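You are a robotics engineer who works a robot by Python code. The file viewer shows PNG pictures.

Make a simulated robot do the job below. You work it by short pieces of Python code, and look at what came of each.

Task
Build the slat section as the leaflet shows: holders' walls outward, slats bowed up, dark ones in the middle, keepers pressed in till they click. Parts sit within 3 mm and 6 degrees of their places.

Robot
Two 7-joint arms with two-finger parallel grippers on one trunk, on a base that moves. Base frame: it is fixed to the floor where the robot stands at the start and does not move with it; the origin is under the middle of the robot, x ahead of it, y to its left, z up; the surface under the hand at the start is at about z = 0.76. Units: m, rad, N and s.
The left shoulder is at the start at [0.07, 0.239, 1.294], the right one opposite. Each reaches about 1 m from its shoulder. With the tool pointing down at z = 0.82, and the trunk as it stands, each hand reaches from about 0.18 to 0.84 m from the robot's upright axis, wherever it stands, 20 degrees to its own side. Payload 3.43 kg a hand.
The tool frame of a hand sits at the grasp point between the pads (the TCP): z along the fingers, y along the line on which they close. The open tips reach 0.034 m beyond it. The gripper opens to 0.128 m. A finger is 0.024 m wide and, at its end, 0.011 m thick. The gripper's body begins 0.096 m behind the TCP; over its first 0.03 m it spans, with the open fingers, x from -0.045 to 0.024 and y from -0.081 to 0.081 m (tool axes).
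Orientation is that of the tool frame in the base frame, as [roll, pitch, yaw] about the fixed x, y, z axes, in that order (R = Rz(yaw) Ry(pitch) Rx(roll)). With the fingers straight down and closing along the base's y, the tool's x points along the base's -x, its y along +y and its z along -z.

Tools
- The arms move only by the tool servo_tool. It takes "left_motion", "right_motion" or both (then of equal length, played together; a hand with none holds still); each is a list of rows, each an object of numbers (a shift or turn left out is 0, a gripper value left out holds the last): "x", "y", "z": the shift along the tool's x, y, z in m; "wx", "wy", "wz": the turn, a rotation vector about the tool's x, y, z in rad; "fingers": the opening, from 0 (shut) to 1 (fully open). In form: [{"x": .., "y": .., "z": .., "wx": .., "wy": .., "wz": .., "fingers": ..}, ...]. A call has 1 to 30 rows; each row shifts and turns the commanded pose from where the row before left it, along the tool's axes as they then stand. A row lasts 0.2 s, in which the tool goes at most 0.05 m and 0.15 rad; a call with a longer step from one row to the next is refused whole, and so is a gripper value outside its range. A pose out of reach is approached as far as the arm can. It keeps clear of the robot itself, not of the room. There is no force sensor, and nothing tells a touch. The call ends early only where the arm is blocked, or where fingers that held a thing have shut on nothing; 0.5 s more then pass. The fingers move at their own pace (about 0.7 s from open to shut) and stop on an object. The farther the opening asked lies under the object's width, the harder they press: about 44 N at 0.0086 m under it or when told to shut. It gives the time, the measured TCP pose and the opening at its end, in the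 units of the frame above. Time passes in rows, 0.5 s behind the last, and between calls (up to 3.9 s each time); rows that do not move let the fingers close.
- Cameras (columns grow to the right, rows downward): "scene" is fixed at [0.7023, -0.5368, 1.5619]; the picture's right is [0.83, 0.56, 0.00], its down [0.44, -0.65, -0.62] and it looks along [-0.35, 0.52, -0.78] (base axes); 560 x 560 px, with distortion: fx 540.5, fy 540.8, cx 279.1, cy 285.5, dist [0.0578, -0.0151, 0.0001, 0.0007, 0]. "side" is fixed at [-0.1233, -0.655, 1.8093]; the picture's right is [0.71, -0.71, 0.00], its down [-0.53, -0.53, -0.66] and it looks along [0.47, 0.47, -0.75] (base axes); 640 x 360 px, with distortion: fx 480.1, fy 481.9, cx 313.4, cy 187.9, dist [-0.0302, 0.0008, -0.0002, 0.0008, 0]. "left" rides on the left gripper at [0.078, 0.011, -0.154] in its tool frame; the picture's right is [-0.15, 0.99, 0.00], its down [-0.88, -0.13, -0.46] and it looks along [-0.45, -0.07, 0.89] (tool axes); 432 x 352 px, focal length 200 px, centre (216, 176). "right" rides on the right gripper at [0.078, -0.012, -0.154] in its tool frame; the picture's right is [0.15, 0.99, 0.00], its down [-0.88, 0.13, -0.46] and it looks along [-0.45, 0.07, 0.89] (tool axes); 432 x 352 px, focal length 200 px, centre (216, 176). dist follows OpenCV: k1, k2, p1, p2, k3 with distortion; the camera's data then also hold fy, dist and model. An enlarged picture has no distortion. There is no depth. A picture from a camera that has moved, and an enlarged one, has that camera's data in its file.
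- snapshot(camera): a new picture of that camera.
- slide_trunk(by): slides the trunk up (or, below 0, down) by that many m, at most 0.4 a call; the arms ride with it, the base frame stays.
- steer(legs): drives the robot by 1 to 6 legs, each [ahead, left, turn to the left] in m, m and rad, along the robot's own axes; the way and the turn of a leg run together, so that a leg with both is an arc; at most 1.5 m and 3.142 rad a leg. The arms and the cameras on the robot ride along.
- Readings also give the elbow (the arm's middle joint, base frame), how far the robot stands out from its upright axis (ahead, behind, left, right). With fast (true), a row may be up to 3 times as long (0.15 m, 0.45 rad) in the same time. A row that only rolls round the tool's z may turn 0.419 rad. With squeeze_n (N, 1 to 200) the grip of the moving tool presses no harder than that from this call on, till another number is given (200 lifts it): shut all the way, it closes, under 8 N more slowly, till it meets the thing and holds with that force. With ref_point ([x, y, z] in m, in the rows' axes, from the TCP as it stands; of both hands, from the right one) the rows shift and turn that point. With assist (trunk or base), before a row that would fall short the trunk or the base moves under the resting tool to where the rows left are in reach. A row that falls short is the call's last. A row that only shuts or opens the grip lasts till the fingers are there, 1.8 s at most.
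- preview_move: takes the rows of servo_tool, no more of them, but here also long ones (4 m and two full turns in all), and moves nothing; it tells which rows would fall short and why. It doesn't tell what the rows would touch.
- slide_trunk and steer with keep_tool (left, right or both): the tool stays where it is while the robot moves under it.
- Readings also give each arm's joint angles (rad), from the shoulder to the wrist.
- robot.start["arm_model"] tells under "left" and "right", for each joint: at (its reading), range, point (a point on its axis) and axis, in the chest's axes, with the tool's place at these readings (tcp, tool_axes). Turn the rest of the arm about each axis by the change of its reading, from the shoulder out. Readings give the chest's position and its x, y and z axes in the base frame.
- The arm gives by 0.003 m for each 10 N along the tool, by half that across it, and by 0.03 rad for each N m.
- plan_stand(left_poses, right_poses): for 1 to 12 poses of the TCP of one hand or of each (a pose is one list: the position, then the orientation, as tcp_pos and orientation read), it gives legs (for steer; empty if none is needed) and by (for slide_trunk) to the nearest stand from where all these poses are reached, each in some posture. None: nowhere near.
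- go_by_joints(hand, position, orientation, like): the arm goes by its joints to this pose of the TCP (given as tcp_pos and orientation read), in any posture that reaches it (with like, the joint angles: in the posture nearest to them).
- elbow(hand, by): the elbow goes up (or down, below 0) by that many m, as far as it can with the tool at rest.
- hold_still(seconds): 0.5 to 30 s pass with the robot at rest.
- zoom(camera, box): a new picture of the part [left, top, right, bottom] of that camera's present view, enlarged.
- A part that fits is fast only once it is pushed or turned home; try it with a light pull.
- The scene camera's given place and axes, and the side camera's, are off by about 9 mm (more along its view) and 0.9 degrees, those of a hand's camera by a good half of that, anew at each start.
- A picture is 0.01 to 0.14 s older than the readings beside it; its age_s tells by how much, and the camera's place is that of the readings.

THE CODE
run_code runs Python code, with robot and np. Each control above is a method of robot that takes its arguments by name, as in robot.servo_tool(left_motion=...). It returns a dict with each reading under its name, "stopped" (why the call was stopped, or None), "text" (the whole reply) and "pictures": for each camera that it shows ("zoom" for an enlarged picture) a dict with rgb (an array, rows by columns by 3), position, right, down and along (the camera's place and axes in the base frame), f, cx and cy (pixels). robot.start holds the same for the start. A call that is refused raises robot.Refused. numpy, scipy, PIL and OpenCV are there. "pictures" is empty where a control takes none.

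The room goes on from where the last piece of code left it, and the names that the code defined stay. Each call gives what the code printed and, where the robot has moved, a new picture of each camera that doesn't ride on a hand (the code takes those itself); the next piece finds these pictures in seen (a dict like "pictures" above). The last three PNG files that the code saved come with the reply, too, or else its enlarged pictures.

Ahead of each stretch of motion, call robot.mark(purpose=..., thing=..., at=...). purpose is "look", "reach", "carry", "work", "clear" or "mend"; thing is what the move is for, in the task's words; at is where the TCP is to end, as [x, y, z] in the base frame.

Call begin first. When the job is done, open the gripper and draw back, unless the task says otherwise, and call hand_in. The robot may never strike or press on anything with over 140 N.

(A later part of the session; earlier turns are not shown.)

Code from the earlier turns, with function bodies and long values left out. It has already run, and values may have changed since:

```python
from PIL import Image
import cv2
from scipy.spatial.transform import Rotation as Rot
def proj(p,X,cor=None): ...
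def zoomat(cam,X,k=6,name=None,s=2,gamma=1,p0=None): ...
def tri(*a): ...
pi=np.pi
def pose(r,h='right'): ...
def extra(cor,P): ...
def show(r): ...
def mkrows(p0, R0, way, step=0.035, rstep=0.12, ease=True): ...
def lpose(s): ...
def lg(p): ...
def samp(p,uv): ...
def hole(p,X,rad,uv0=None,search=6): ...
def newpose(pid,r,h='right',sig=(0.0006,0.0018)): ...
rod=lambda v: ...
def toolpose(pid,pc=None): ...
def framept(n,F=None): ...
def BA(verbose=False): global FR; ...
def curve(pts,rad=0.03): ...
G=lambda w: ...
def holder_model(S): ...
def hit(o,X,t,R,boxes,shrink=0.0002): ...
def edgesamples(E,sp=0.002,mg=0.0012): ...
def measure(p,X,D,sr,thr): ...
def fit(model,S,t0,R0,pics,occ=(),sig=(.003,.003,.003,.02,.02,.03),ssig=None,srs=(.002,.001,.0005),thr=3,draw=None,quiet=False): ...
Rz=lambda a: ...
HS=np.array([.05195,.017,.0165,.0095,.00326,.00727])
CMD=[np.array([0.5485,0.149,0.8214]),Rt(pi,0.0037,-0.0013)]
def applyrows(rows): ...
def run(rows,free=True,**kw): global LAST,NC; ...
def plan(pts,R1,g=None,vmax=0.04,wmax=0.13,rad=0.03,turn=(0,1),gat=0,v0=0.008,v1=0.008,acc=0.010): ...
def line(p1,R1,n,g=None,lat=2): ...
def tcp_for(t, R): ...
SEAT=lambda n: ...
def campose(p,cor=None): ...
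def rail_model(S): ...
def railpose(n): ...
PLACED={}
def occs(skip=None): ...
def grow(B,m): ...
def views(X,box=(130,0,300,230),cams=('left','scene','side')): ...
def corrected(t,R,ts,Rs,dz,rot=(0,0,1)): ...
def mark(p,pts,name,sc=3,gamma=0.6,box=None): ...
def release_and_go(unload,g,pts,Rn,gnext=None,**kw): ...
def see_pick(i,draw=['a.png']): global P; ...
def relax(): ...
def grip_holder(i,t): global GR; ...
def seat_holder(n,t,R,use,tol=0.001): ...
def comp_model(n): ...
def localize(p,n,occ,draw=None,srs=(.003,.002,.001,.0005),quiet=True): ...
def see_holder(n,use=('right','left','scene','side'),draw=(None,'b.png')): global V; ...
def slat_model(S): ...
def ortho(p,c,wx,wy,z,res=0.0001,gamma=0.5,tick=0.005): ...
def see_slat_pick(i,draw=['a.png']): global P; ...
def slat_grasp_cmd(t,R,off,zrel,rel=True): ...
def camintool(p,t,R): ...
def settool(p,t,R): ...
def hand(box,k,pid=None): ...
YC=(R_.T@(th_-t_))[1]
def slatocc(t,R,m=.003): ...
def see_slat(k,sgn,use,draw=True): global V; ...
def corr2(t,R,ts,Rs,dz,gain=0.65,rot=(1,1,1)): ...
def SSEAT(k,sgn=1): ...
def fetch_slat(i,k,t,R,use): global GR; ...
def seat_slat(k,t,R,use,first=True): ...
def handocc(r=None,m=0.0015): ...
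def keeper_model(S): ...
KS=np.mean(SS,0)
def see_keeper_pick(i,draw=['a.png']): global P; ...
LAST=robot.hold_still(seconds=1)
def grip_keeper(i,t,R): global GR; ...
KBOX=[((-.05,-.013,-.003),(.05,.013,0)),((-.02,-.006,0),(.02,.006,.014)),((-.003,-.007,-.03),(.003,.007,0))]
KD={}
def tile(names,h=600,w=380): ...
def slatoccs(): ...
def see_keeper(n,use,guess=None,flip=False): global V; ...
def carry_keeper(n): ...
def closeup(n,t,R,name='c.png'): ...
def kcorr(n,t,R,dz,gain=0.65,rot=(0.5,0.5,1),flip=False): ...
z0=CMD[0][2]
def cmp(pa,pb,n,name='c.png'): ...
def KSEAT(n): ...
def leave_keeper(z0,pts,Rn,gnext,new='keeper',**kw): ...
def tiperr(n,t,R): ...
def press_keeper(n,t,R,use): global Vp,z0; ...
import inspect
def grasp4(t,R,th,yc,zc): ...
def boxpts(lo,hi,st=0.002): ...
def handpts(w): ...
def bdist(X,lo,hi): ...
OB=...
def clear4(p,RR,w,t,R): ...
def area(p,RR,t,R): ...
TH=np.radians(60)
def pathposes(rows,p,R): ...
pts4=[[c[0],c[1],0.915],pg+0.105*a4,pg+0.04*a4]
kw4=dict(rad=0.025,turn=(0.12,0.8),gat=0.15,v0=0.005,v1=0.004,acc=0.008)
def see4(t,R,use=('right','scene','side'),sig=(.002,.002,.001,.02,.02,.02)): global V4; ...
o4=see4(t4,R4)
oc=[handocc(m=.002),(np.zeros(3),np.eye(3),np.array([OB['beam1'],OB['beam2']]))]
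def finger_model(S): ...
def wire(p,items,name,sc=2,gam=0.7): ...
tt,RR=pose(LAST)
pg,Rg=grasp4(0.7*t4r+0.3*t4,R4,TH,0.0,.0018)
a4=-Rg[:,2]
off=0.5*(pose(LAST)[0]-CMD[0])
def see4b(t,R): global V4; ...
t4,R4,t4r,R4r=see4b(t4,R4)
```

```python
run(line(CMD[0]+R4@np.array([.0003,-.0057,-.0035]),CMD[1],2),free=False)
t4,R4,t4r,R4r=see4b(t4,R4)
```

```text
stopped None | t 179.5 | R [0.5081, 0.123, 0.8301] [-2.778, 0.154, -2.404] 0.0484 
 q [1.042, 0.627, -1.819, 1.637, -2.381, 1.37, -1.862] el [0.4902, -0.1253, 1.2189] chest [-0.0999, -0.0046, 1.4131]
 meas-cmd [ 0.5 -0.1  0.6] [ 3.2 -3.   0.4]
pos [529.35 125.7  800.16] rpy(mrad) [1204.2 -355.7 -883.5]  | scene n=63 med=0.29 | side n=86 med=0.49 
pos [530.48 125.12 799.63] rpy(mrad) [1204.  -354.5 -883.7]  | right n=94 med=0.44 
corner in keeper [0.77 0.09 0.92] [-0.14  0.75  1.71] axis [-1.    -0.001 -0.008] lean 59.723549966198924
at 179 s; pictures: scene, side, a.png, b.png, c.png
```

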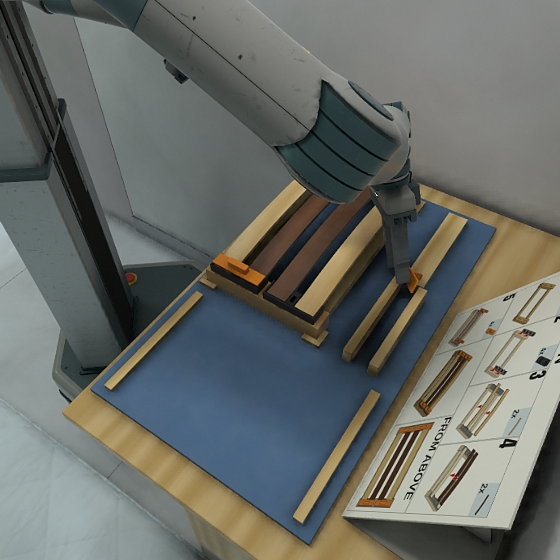

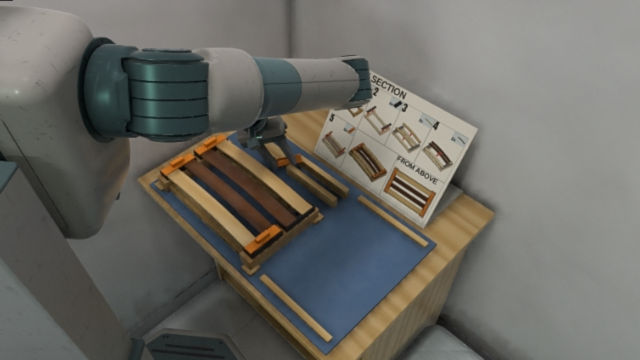

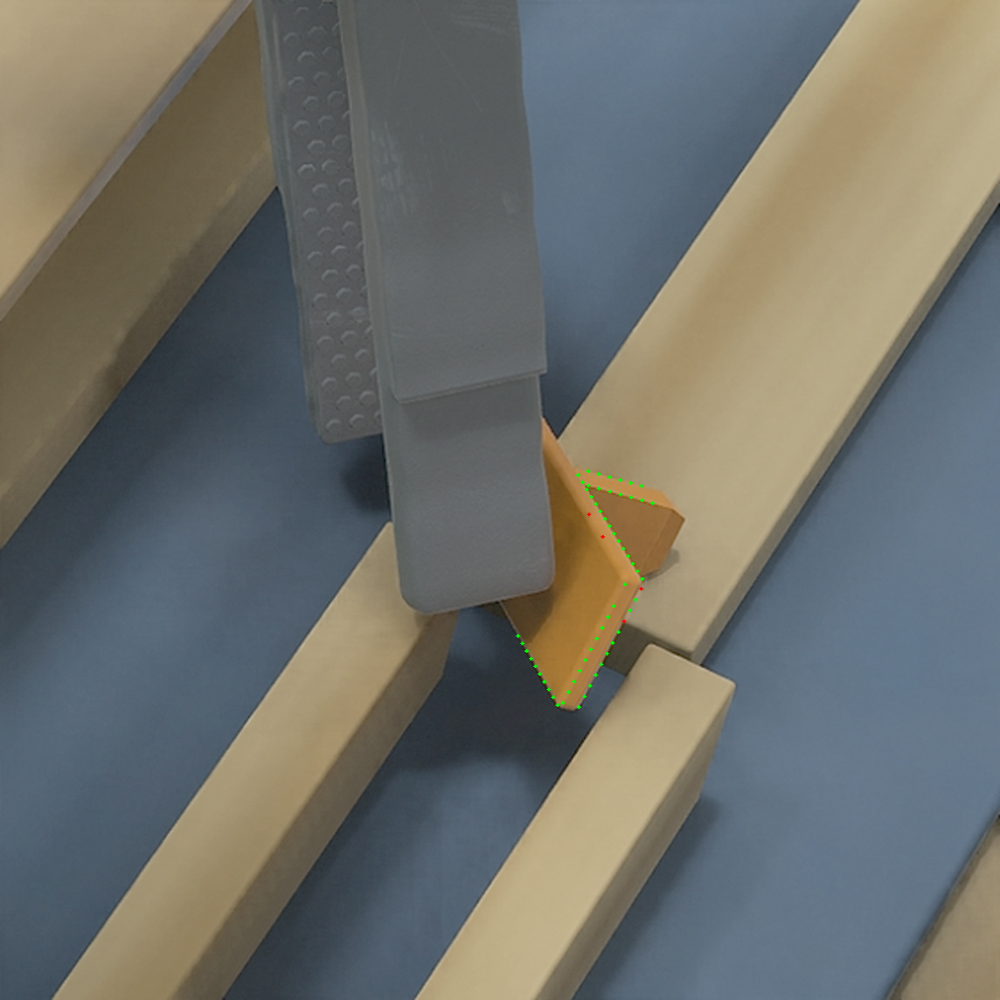

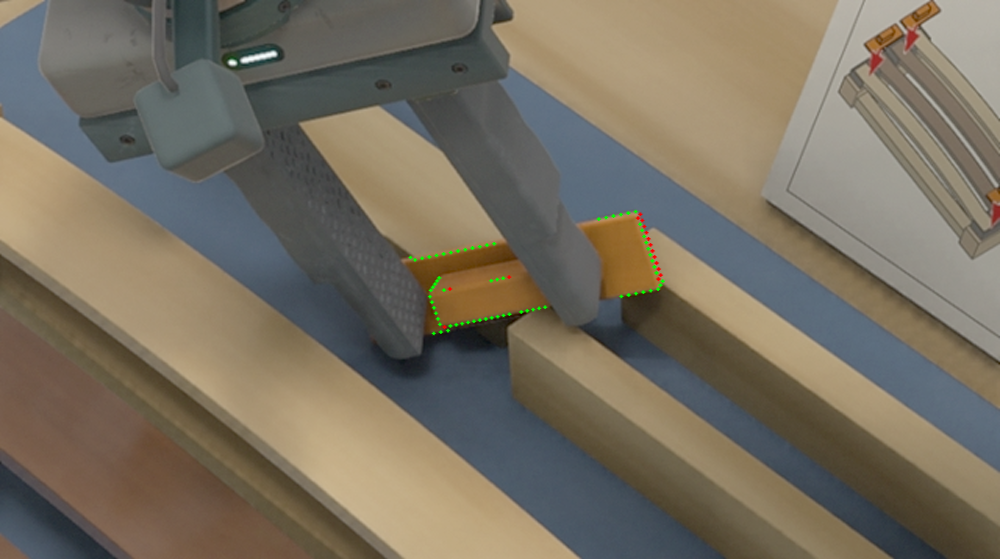

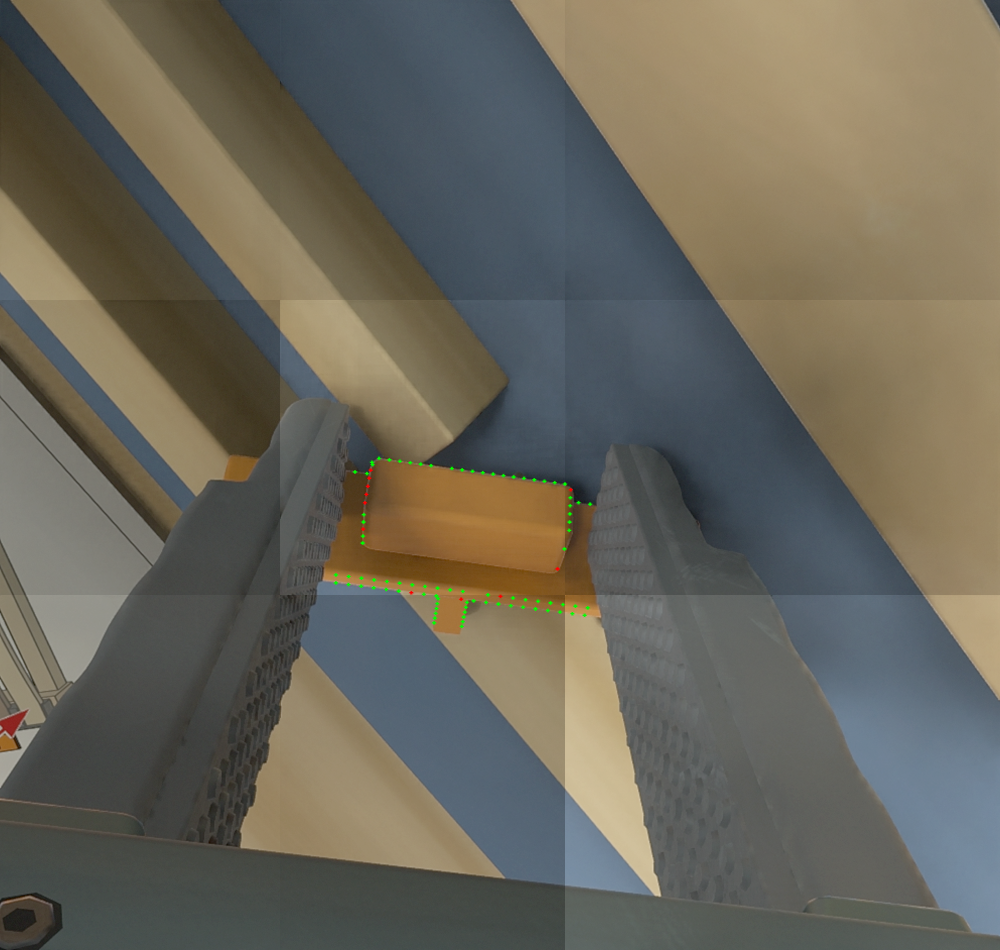

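```python
run([{'fingers':0.0}],free=False)
t4,R4,t4r,R4r=see4b(t4,R4)
```

```text
stopped None | t 180.2 | R [0.508, 0.1228, 0.83] [-2.778, 0.154, -2.404] 0.0386 
 q [1.042, 0.627, -1.819, 1.637, -2.379, 1.37, -1.862] el [0.4902, -0.1253, 1.2189] chest [-0.1, -0.0045, 1.4131]
 meas-cmd [ 0.4 -0.3  0.5] [ 3.2 -3.   0.4]
pos [529.37 125.48 800.49] rpy(mrad) [1208.3 -349.2 -887.3]  | scene n=71 med=0.22 | side n=69 med=0.47 
pos [530.24 125.12 800.  ] rpy(mrad) [1208.7 -349.  -889.2]  | right n=70 med=0.47 
corner in keeper [ 0.53 -0.28  0.86] [-0.08  0.26  1.55] axis [-1.    -0.008 -0.007] lean 59.8881486739978
at 180 s; pictures: scene, side, a.png, b.png, c.png
```

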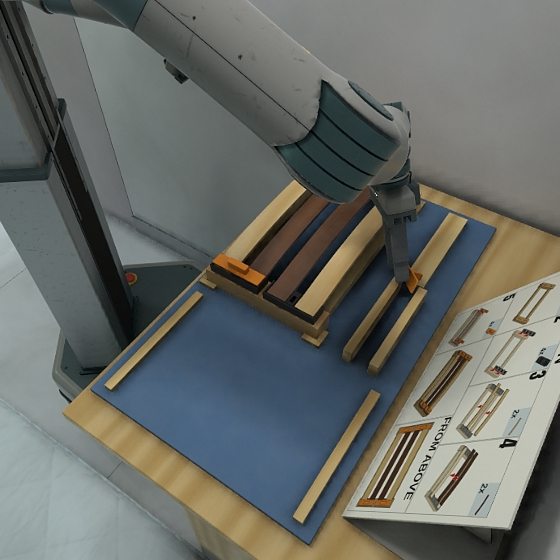

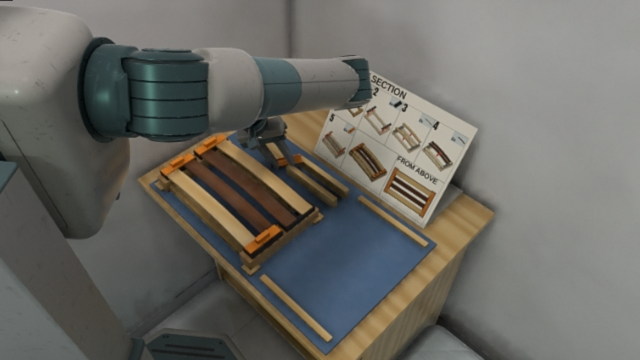

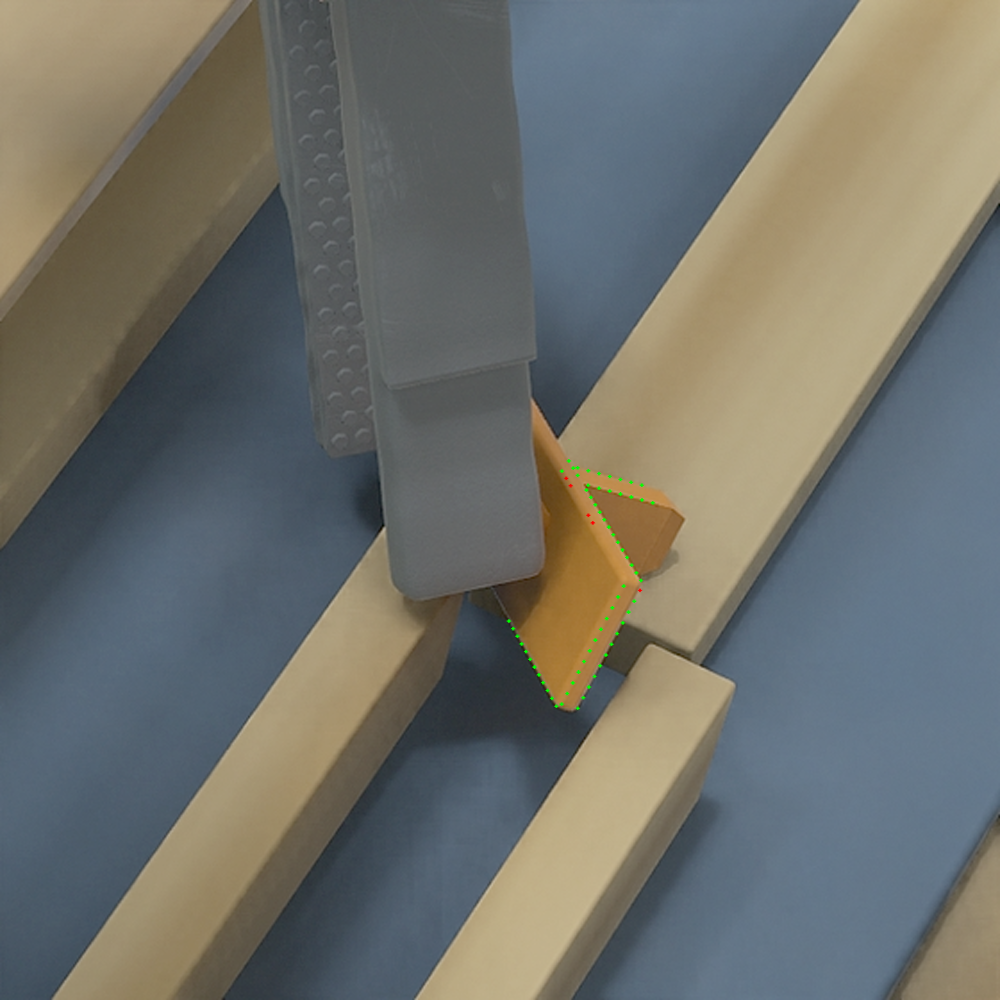

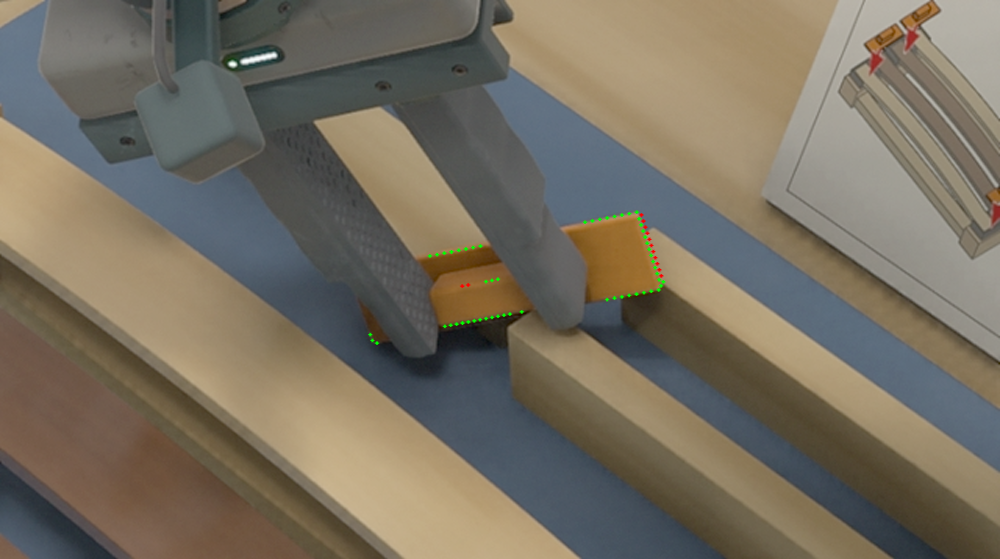

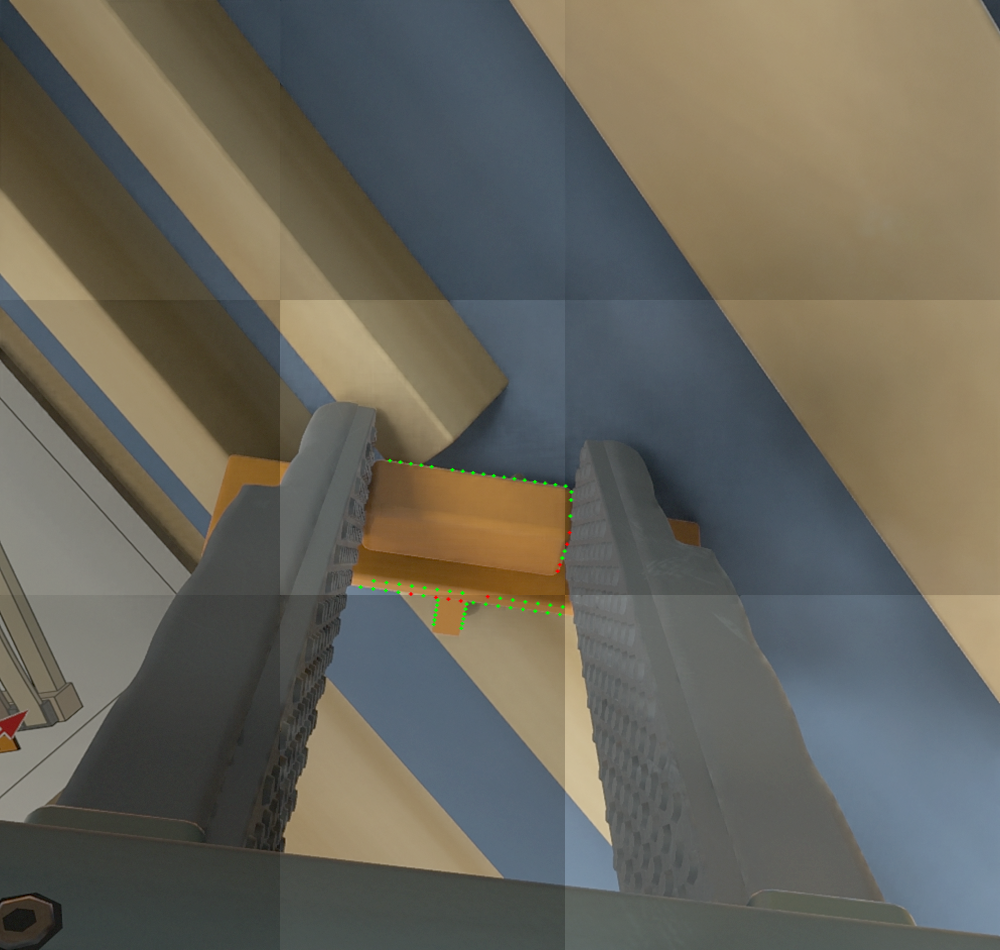

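```python
tt,RR=pose(LAST); tm=0.7*t4r+0.3*t4; GR=(RR.T@(tm-tt),RR.T@R4)
ts,Rs=KSEAT('A5'); Rs=Rs@Rz(pi); pt,Rr=tcp_for(ts,Rs); c=CMD[0].copy()
rows=plan([[c[0],c[1],0.935],[pt[0],pt[1],0.945],pt+[0,0,0.042]],Rr,turn=(0.13,0.88),rad=0.035,v0=0.005,v1=0.003,acc=0.008,wmax=0.14)
KX=np.vstack([boxpts(*b) for b in [KBOX[0],KBOX[1],((-.003,-.007,-.032),(.003,.007,0))]])@GR[1].T+GR[0]
for p,RR in pathposes(rows,*CMD):
    H=handpts(.039)@RR.T+p; K=KX@RR.T+p
    oh={k:bdist(H,*b) for k,b in OB.items()}; ok_={k:bdist(K,*b) for k,b in OB.items()}; a=min(oh,key=oh.get); b=min(ok_,key=ok_.get)
    print(np.round(p,3),a,round(oh[a]*1000,1),b,round(ok_[b]*1000,1),'wrist',np.round(p-RR[:,2]*.236,3))
print(len(rows),robot.preview_move(right_motion=rows[:30])['text'])
print(max(np.linalg.norm([r['wx'],r['wy'],r['wz']]) for r in rows))
```

```text
[0.508 0.123 0.839] beam1 10.8 beam1 1.4 wrist [0.427 0.163 1.057]
[0.508 0.123 0.856] beam1 24.7 beam1 14.0 wrist [0.427 0.163 1.074]
[0.508 0.123 0.88 ] slats 37.0 beam1 36.0 wrist [0.43  0.163 1.099]
[0.508 0.123 0.901] slats 47.3 frame 49.9 wrist [0.448 0.159 1.127]
[0.506 0.12  0.918] slats 56.2 slats 57.1 wrist [0.464 0.15  1.148]
[0.502 0.113 0.929] slats 64.0 slats 62.9 wrist [0.478 0.133 1.163]
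[0.497 0.102 0.935] slats 68.3 slats 66.2 wrist [0.488 0.112 1.171]
[0.491 0.091 0.937] slats 70.2 slats 67.5 wrist [0.498 0.089 1.172]
[0.485 0.08  0.937] slats 68.1 slats 63.7 wrist [0.506 0.064 1.172]
[0.48  0.07  0.938] slats 65.3 slats 53.9 wrist [0.513 0.039 1.169]
[0.474 0.06  0.938] slats 63.5 slats 46.6 wrist [0.518 0.013 1.165]
[0.469 0.05  0.939] slats 60.6 slats 43.2 wrist [ 0.52  -0.014  1.16 ]
[0.464 0.04  0.939] slats 58.9 slats 43.2 wrist [ 0.521 -0.042  1.153]
[0.459 0.03  0.94 ] slats 59.2 slats 42.7 wrist [ 0.519 -0.069  1.145]
[0.453 0.02  0.94 ] slats 60.1 slats 38.5 wrist [ 0.514 -0.096  1.136]
[0.448 0.01  0.941] slats 61.5 slats 36.3 wrist [ 0.507 -0.123  1.126]
[ 0.442 -0.001  0.941] slats 63.4 slats 36.5 wrist [ 0.497 -0.15   1.116]
[ 0.437 -0.012  0.942] slats 65.8 slats 37.6 wrist [ 0.485 -0.176  1.105]
[ 0.43  -0.024  0.942] slats 68.6 slats 39.2 wrist [ 0.47  -0.201  1.094]
[ 0.423 -0.038  0.943] slats 71.9 slats 41.1 wrist [ 0.452 -0.225  1.083]
[ 0.415 -0.053  0.944] slats 75.4 slats 43.2 wrist [ 0.431 -0.25   1.072]
[ 0.405 -0.073  0.939] slats 73.1 slats 40.0 wrist [ 0.407 -0.277  1.057]
[ 0.401 -0.079  0.92 ] slats 54.4 slats 21.3 wrist [ 0.404 -0.283  1.038]
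[ 0.401 -0.079  0.906] slats 40.8 slats 7.7 wrist [ 0.404 -0.283  1.025]
[ 0.401 -0.079  0.9  ] slats 34.8 slats 1.7 wrist [ 0.404 -0.283  1.019]
25 every row is in reach
0.13721242762896182
at 180 s; pictures: scene, side
```

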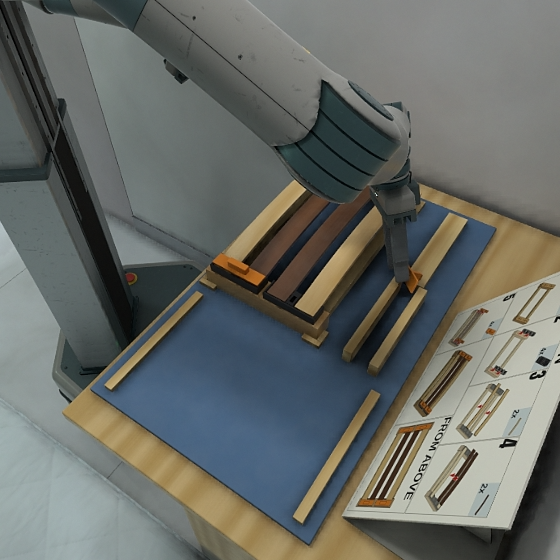

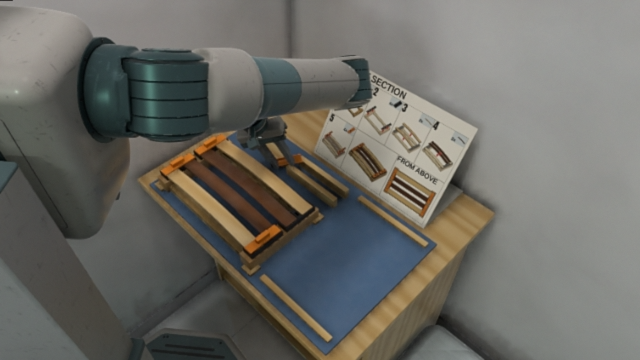

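```python
robot.mark(purpose='carry',thing='keeper',at=pt.tolist())
run(rows)
UK5=('right','left','scene','side')
for cam in ('scene','side','left'): zoomat(cam,KSEAT('A5')[0]+[0,0,.02],6,{'scene':'a.png','side':'b.png','left':'c.png'}[cam],2,0.7)
```

```text
stopped None | t 185.9 | R [0.4021, -0.0796, 0.8999] [-3.131, -1.048, 1.568] 0.0386 
 q [-0.4, 1.328, -0.672, 1.873, 0.344, 0.358, -2.817] el [0.3471, -0.4795, 1.2902] chest [-0.1009, -0.0082, 1.4121]
 meas-cmd [ 0.8 -0.3 -0.6] [ 2.8 -1.9 -1.1]
at 186 s; pictures: scene, side, a.png, b.png, c.png
```

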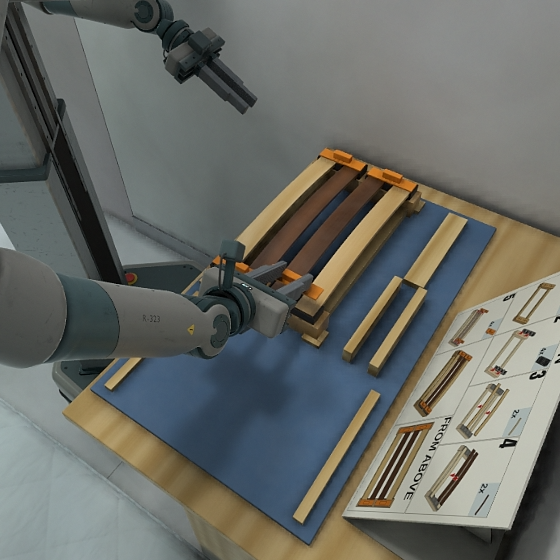

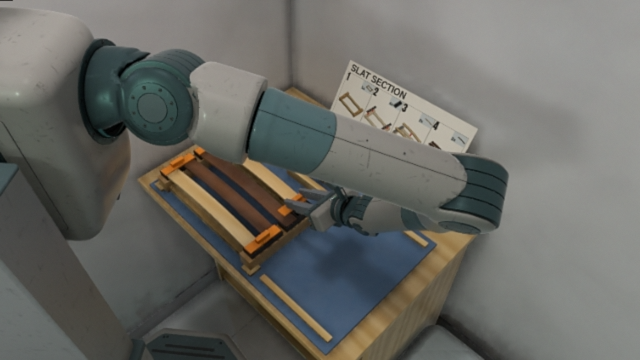

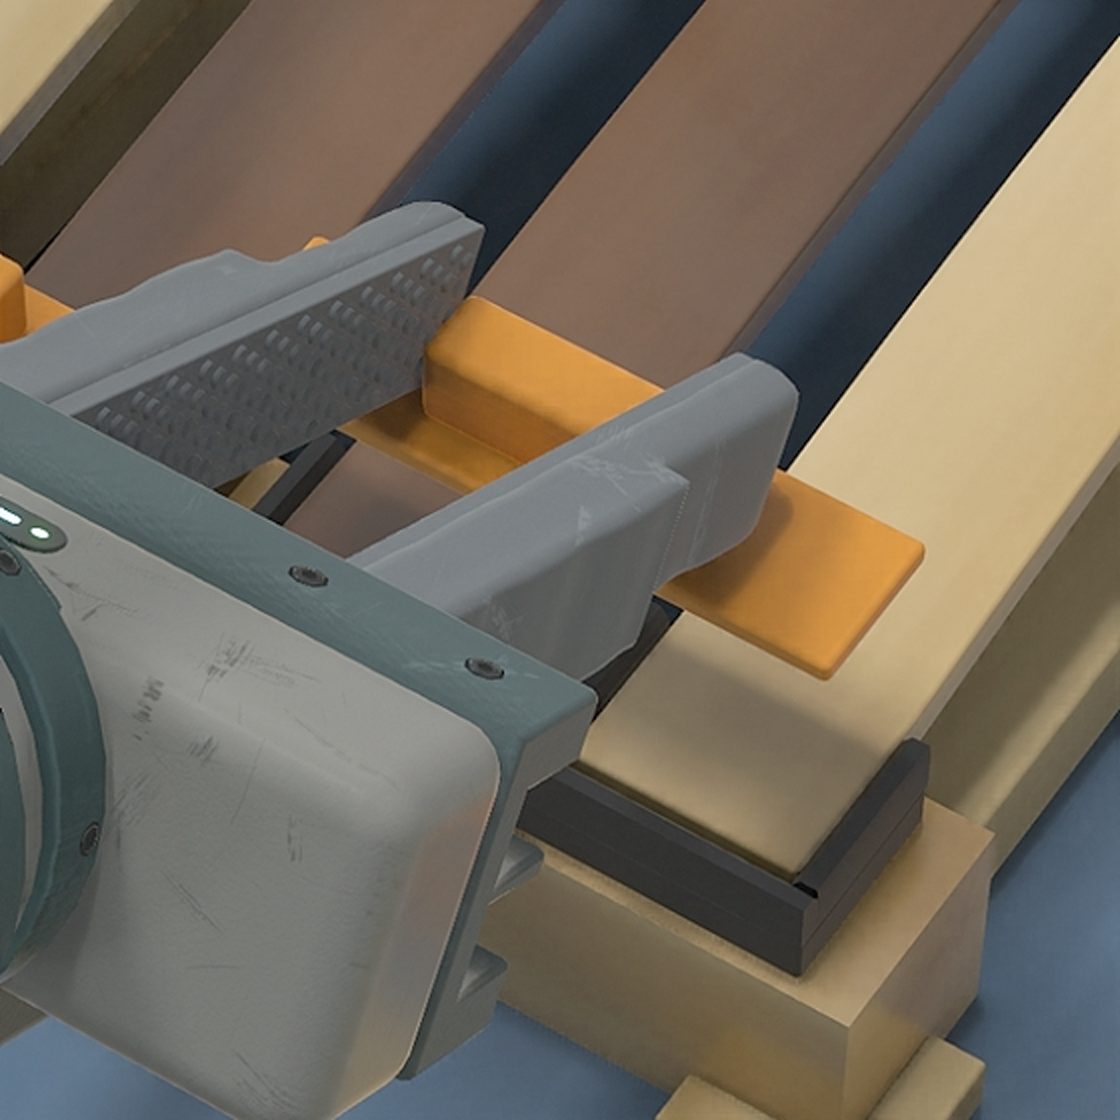

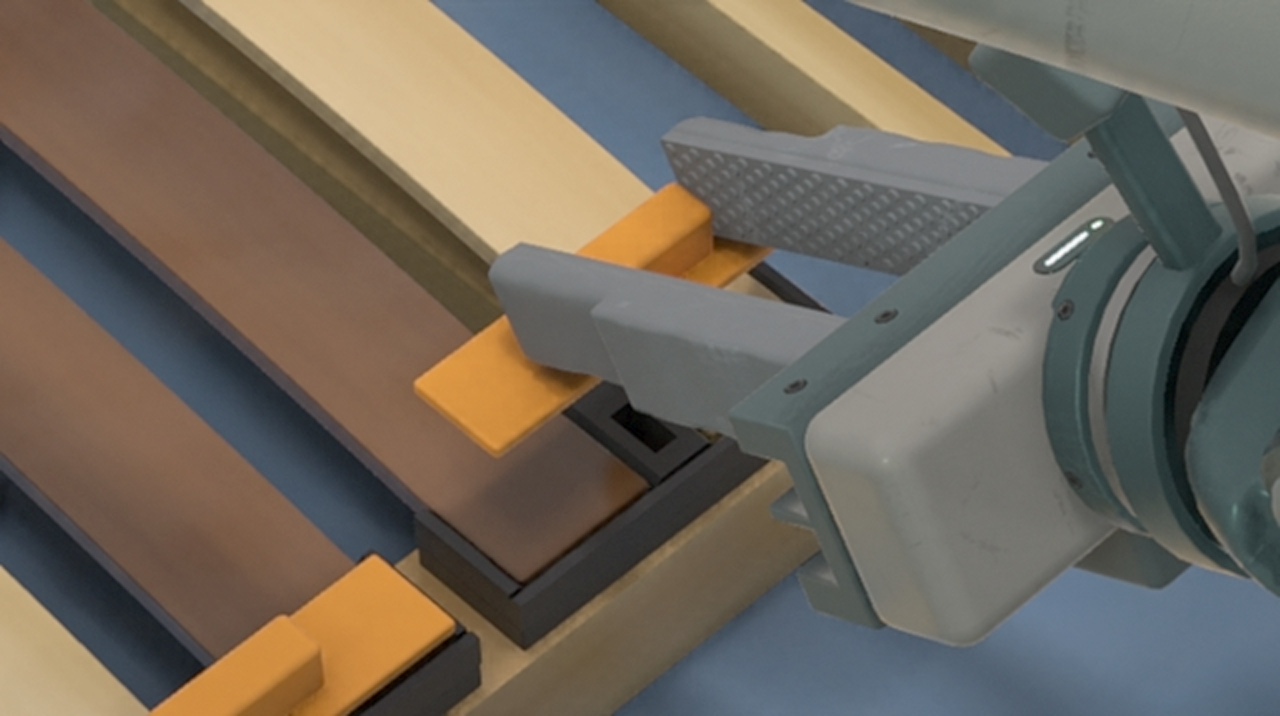

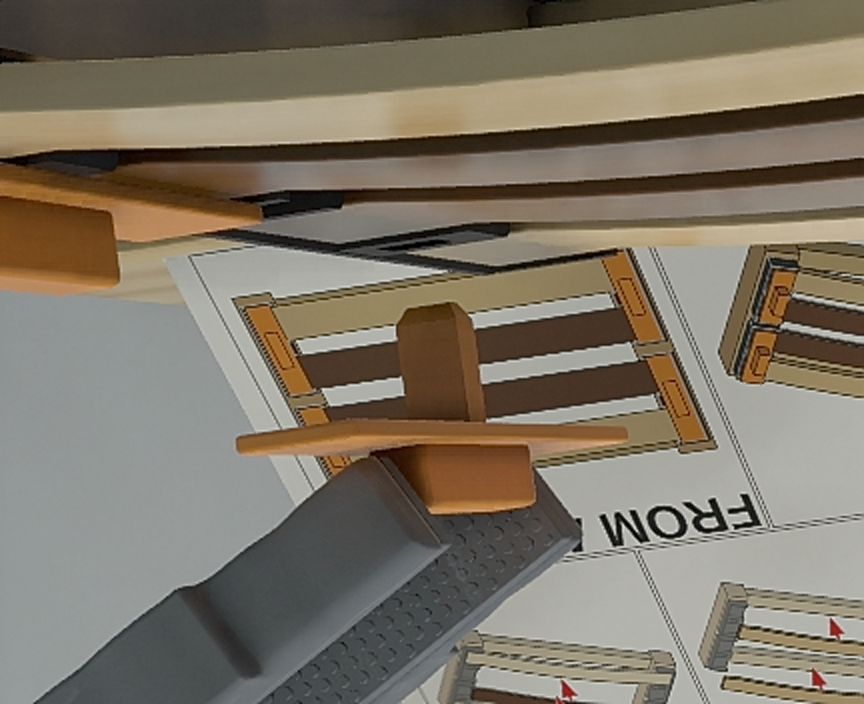

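```python
src=inspect.getsource(see_keeper).replace("hand((130,0,300,230),5)","hand(HB,5)").replace("sig=(.002,.002,.002,.006,.006,.01)","sig=(.002,.002,.002,.02,.008,.01)"); HB=(100,100,330,270); exec(src)
t,R=see_keeper('A5',UK5,flip=True); closeup('A5',t,R)
```

```text
right [1.3 1.  0.2] left [-0.7 -1.6 -1.3] scene [ 0.7 -0.6 -0. ] side [ 1.1 -0.5  0. ] 
pos [399.56 -56.51 871.37] rpy(mrad) [  -64.2    -4.4 -3141.1]  | right n=92 med=0.35 | left n=128 med=0.39 | scene n=21 med=0.30 | side n=41 med=0.38 
ERR [-0.65 -0.65 41.68] [64.2  4.4  0.8] tip [-0.78  1.27 14.74]
at 186 s; pictures: a.png, b.png, c.png
```

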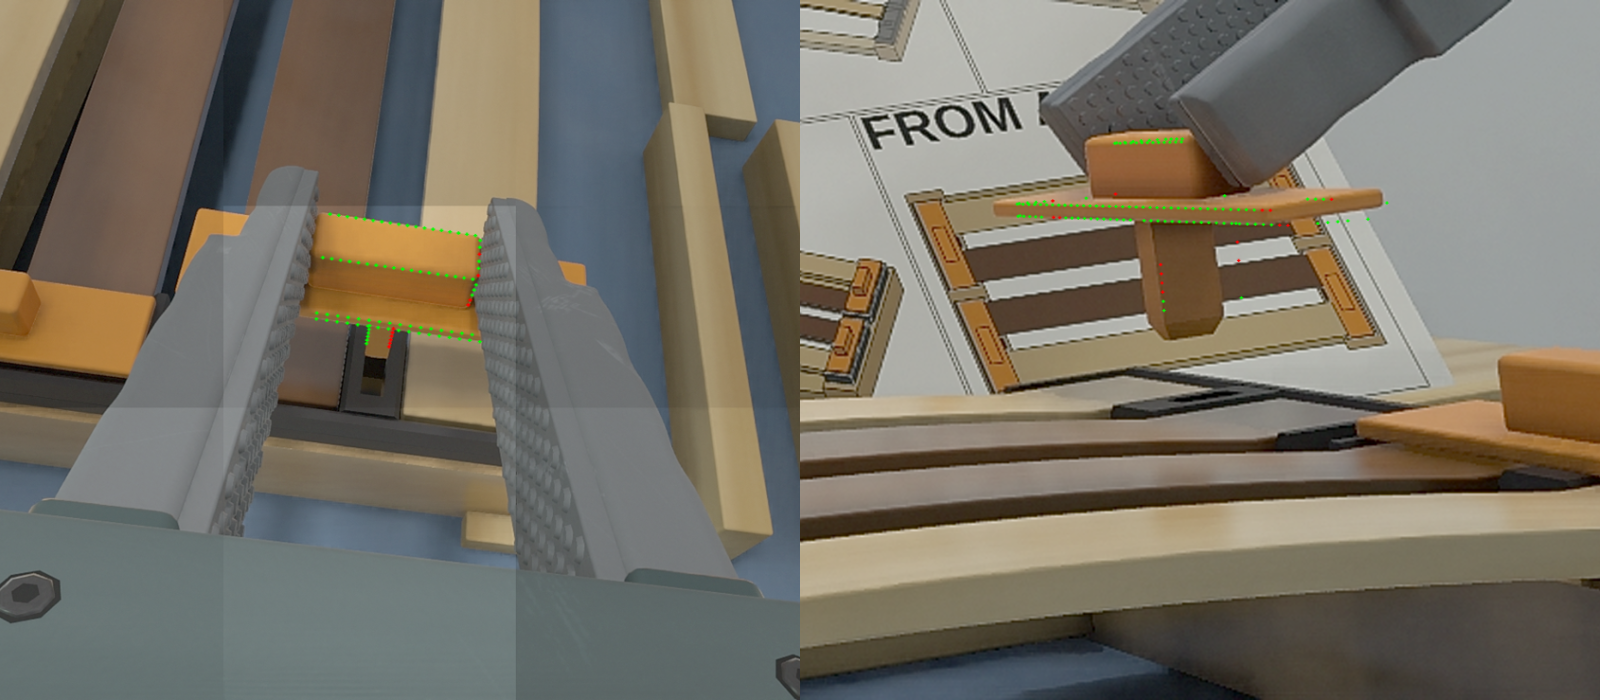

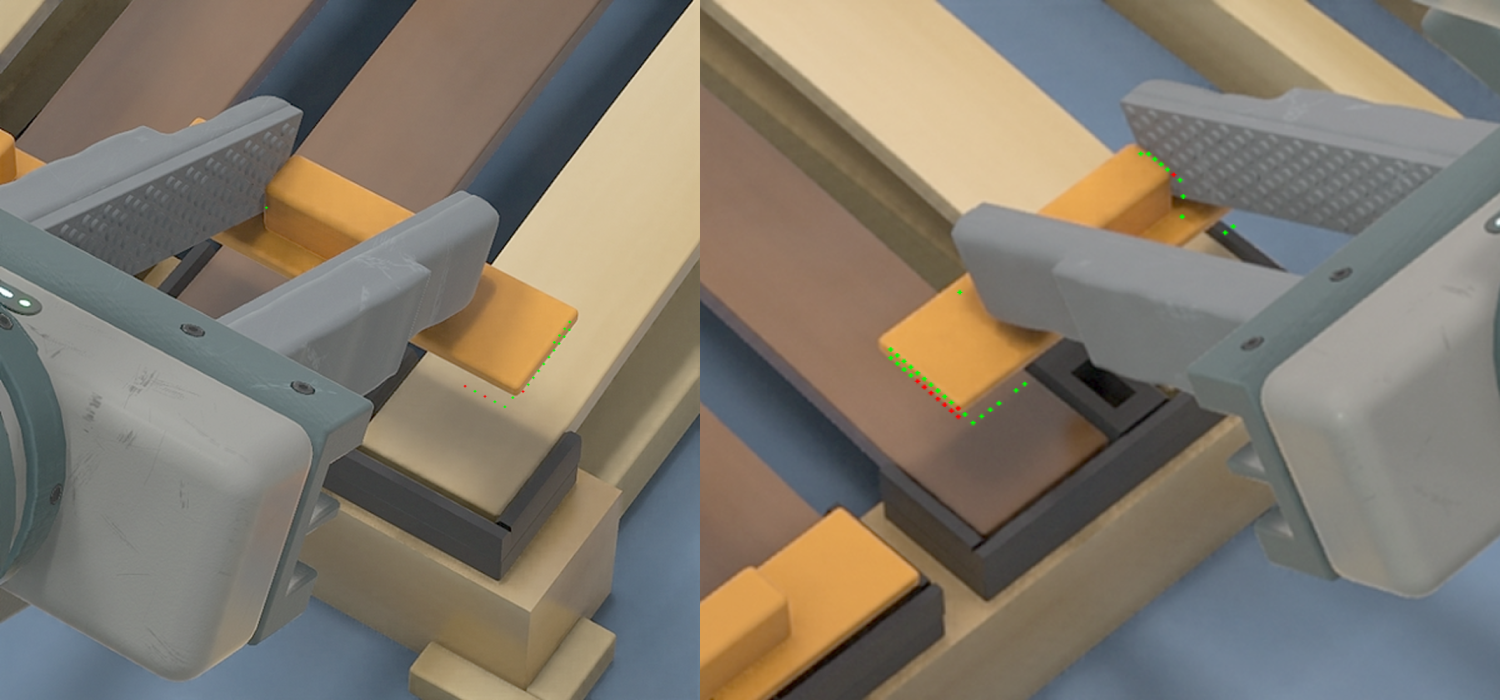

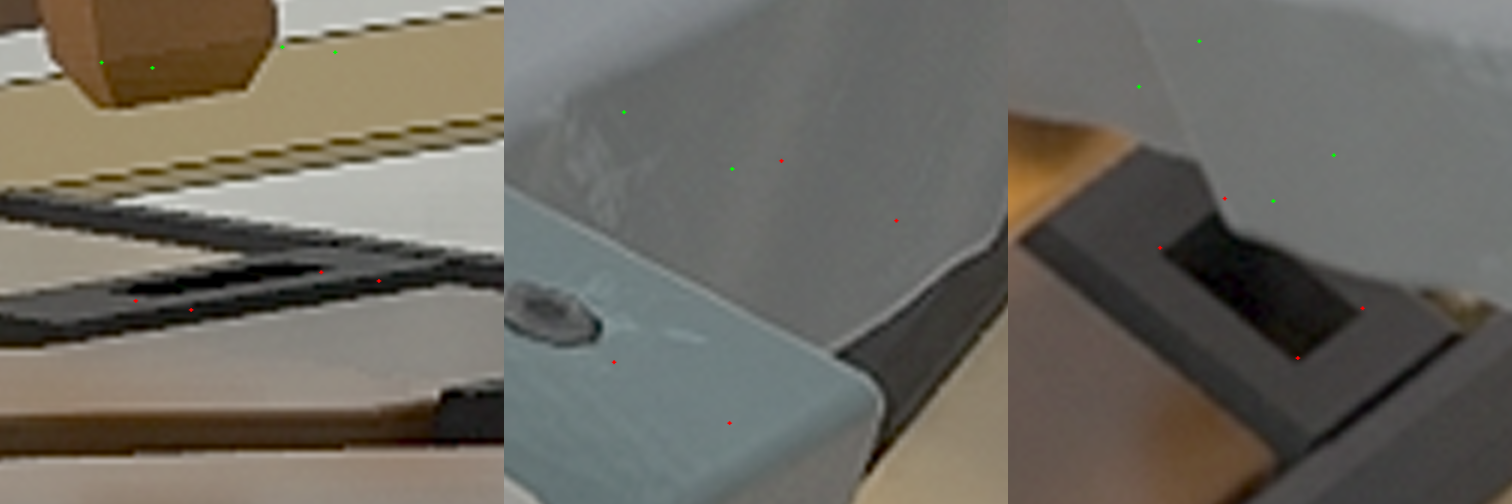

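```python
import io,contextlib,re
def fitq(*a,**k):
    b=io.StringIO()
    with contextlib.redirect_stdout(b): t,R,_=fit(*a,**k)
    s=b.getvalue(); return t,R,sum(int(x) for x in re.findall(r'n=(\d+)',s)),s
def occ5():
    return [handocc(m=.002)]+slatoccs()+[(*KSEAT(k),grow(KBOX[:2],.001)) for k in KD]+[(*SEAT(k),holder_model(HS)[0]) for k in PLACED]+[(*railpose('A'),rail_model(0)[0])]
tt,RR=pose(LAST); tg,Rg_=tt+RR@GR[0],RR@GR[1]; print('pred',np.round((tg-ts)*1000,2))
res=[]
for dy in(0,.002,.004):
    for dz in(0,.002):
        r=fitq(keeper_model,KS,tg+[0,dy,dz],Rg_,[V['scene'],V['side']],occ5(),sig=(.003,.003,.003,.01,.01,.01),srs=(.003,.002,.001,.0005)); res.append(r); print(r[2],r[3].strip())
t,R=max(res,key=lambda r:r[2])[:2]
def wirecheck(t,R):
    for i,(c,p) in enumerate(V.items()):
        items=[(t,R,keeper_model(KS)[1],(0,255,0)),(*SEAT('A5'),holder_model(HS)[1],(255,0,0)),(*KSEAT('A2'),keeper_model(KS)[1][:16],(255,0,0))]
        wire(p,items,'v%d.png'%i,sc=2)
        if c=='left': Image.open('v%d.png'%i).rotate(180).save('v%d.png'%i)
    import os
    os.replace('v0.png','a.png'); os.replace('v1.png','b.png'); os.remove('v2.png'); os.replace('v3.png','c.png')
wirecheck(t,R)
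```

```text
pred [ 0.92 -0.18 41.5 ]
152 pos [400.13 -52.79 870.53] rpy(mrad) [  -11.8    -5.3 -3141.1]  | scene n=66 med=0.29 | side n=86 med=0.22
163 pos [399.47 -53.59 871.72] rpy(mrad) [  -11.4    -6.  -3141.6]  | scene n=77 med=0.14 | side n=86 med=0.20
152 pos [400.13 -52.79 870.52] rpy(mrad) [  -11.8    -5.3 -3141.1]  | scene n=66 med=0.29 | side n=86 med=0.22
152 pos [400.13 -52.79 870.53] rpy(mrad) [  -11.9    -5.3 -3141.2]  | scene n=66 med=0.29 | side n=86 med=0.22
152 pos [400.13 -52.78 870.52] rpy(mrad) [  -11.9    -5.3 -3141.2]  | scene n=66 med=0.30 | side n=86 med=0.21
152 pos [400.13 -52.79 870.52] rpy(mrad) [  -11.9    -5.3 -3141.1]  | scene n=66 med=0.29 | side n=86 med=0.22
at 186 s; pictures: b.png, c.png
```

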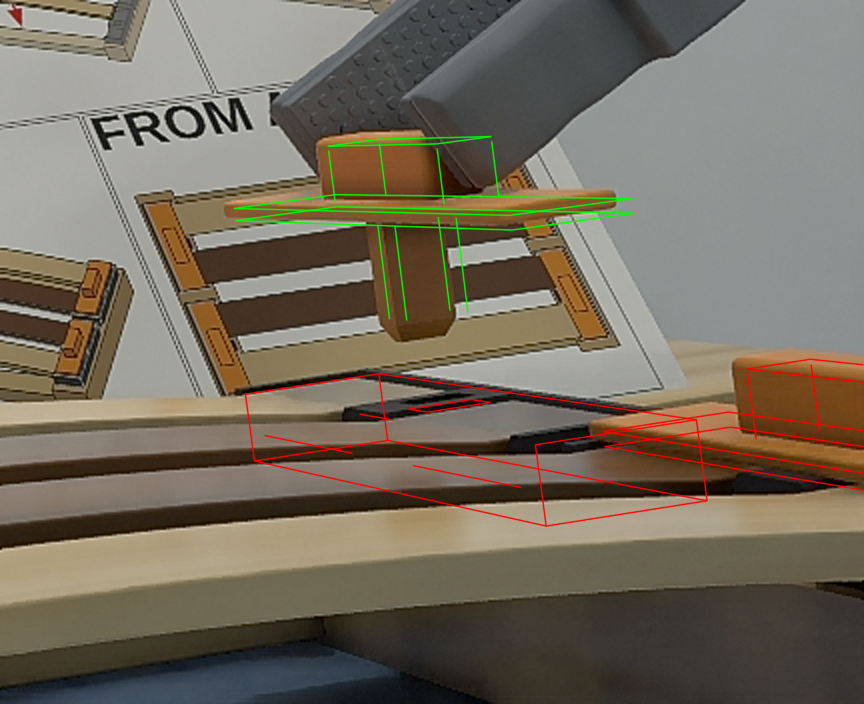

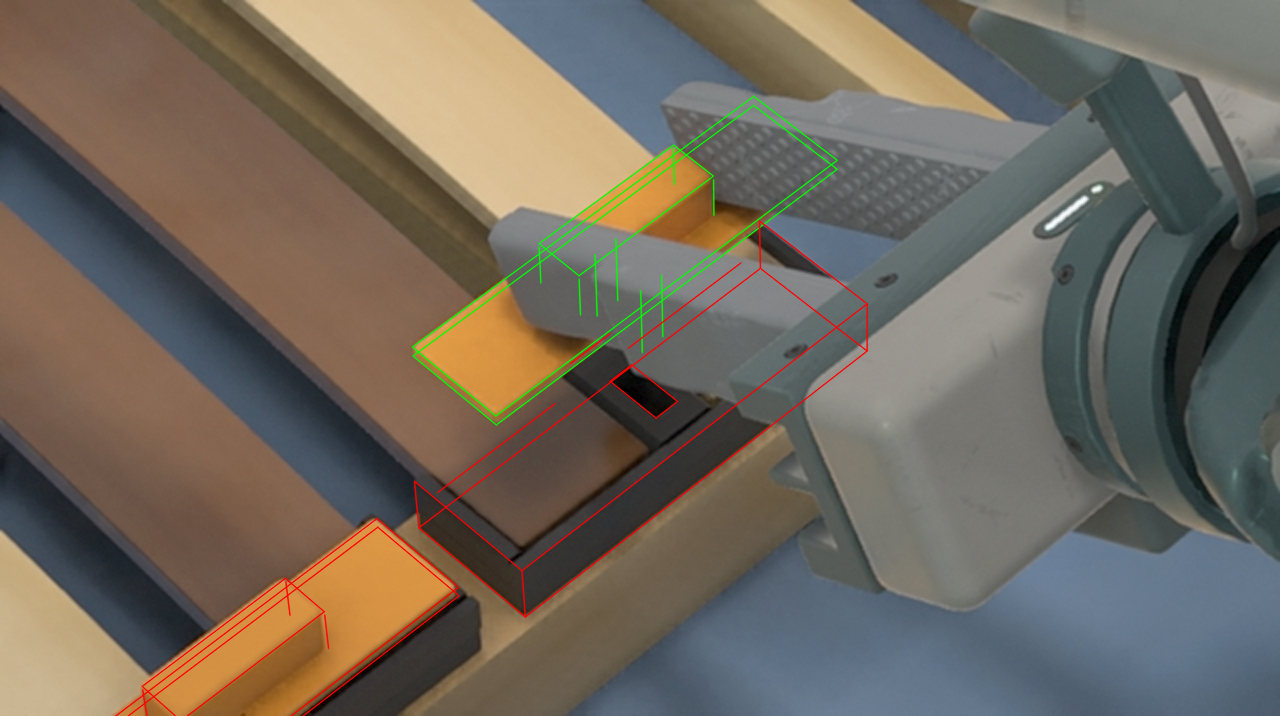

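```python
def a5_model(S):
    t0,R0=railpose('A'); B,E=comp_model('A')(S); tk,Rk=KSEAT('A2')
    Ek=((keeper_model(KS)[1][:16]@Rk.T+tk+[0,0,.0003])-t0)@R0
    Bk=np.array(KBOX[:2])+(R0.T@(tk-t0)) if np.trace(R0.T@Rk)>2.9 else np.zeros((0,2,3))
    return np.concatenate([B,Bk]),np.concatenate([E,Ek])
def loc5(p,t,R,starts):
    p.pop('_loc',None); t0,R0=railpose('A'); oc=[handocc(m=.003),(t,R,grow(KBOX,.003))]+slatoccs()
    rs=[fitq(a5_model,np.zeros(1),t0+s,R0,[p],oc,sig=(.002,.002,.002,.0007,.001,.002),srs=(.002,.001,.0005),thr=4) for s in starts]
    tb,Rb,n,_=max(rs,key=lambda r:r[2]); o,Rc=campose(p); D=R0@Rb.T; p['_loc']=(t0+D@(o-tb),D@Rc)
    print(p['cam'],np.round((tb-t0)*1000,1),n,sorted(r[2] for r in rs)); return tb-t0
ST=[np.array([0,dy,dz]) for dy in(-.002,0,.002) for dz in(-.0015,0,.0015)]
for c in('right','left'): loc5(V[c],t,R,ST)
def fit5(t,R,starts=((0,0,0),)):
    rs=[fitq(keeper_model,KS,t+np.array(s),R,[V[c] for c in UK5],occ5(),sig=(.003,.003,.003,.01,.01,.01),srs=(.002,.001,.0005)) for s in starts]
    t,R=max(rs,key=lambda r:r[2])[:2]
    t,R,_=fit(keeper_model,KS,t,R,[V[c] for c in UK5],occ5(),sig=(.003,.003,.003,.01,.01,.01),srs=(.001,.0005),draw=['v%d.png'%i for i in range(4)]); tile(['v%d.png'%i for i in range(4)],700,400)
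    ts,Rs=KSEAT('A5'); Rs=Rs@Rz(pi)
    print('ERR',np.round((t-ts)*1000,2),np.round(Rot.from_matrix(R@Rs.T).as_rotvec()*1000,1),'tip',np.round((t+R@[0,0,-.03]-ts+[0,0,.003])*1000,2)); return t,R
t,R=fit5(t,R); closeup('A5',t,R)
```

```text
right [ 1.5 -1.4 -1.1] 160 [66, 89, 91, 93, 114, 115, 154, 155, 160]
left [0.5 0.3 0.5] 190 [110, 124, 135, 141, 187, 189, 189, 190, 190]
pos [399.49 -53.58 871.42] rpy(mrad) [    0.2    -3.3 -3141.4]  | right n=83 med=0.62 | left n=188 med=0.43 | scene n=77 med=0.40 | side n=86 med=0.42 
ERR [-0.72  2.28 41.73] [-0.2  3.3  0.6] tip [-0.82  2.27 14.73]
at 186 s; pictures: a.png, b.png, c.png
```

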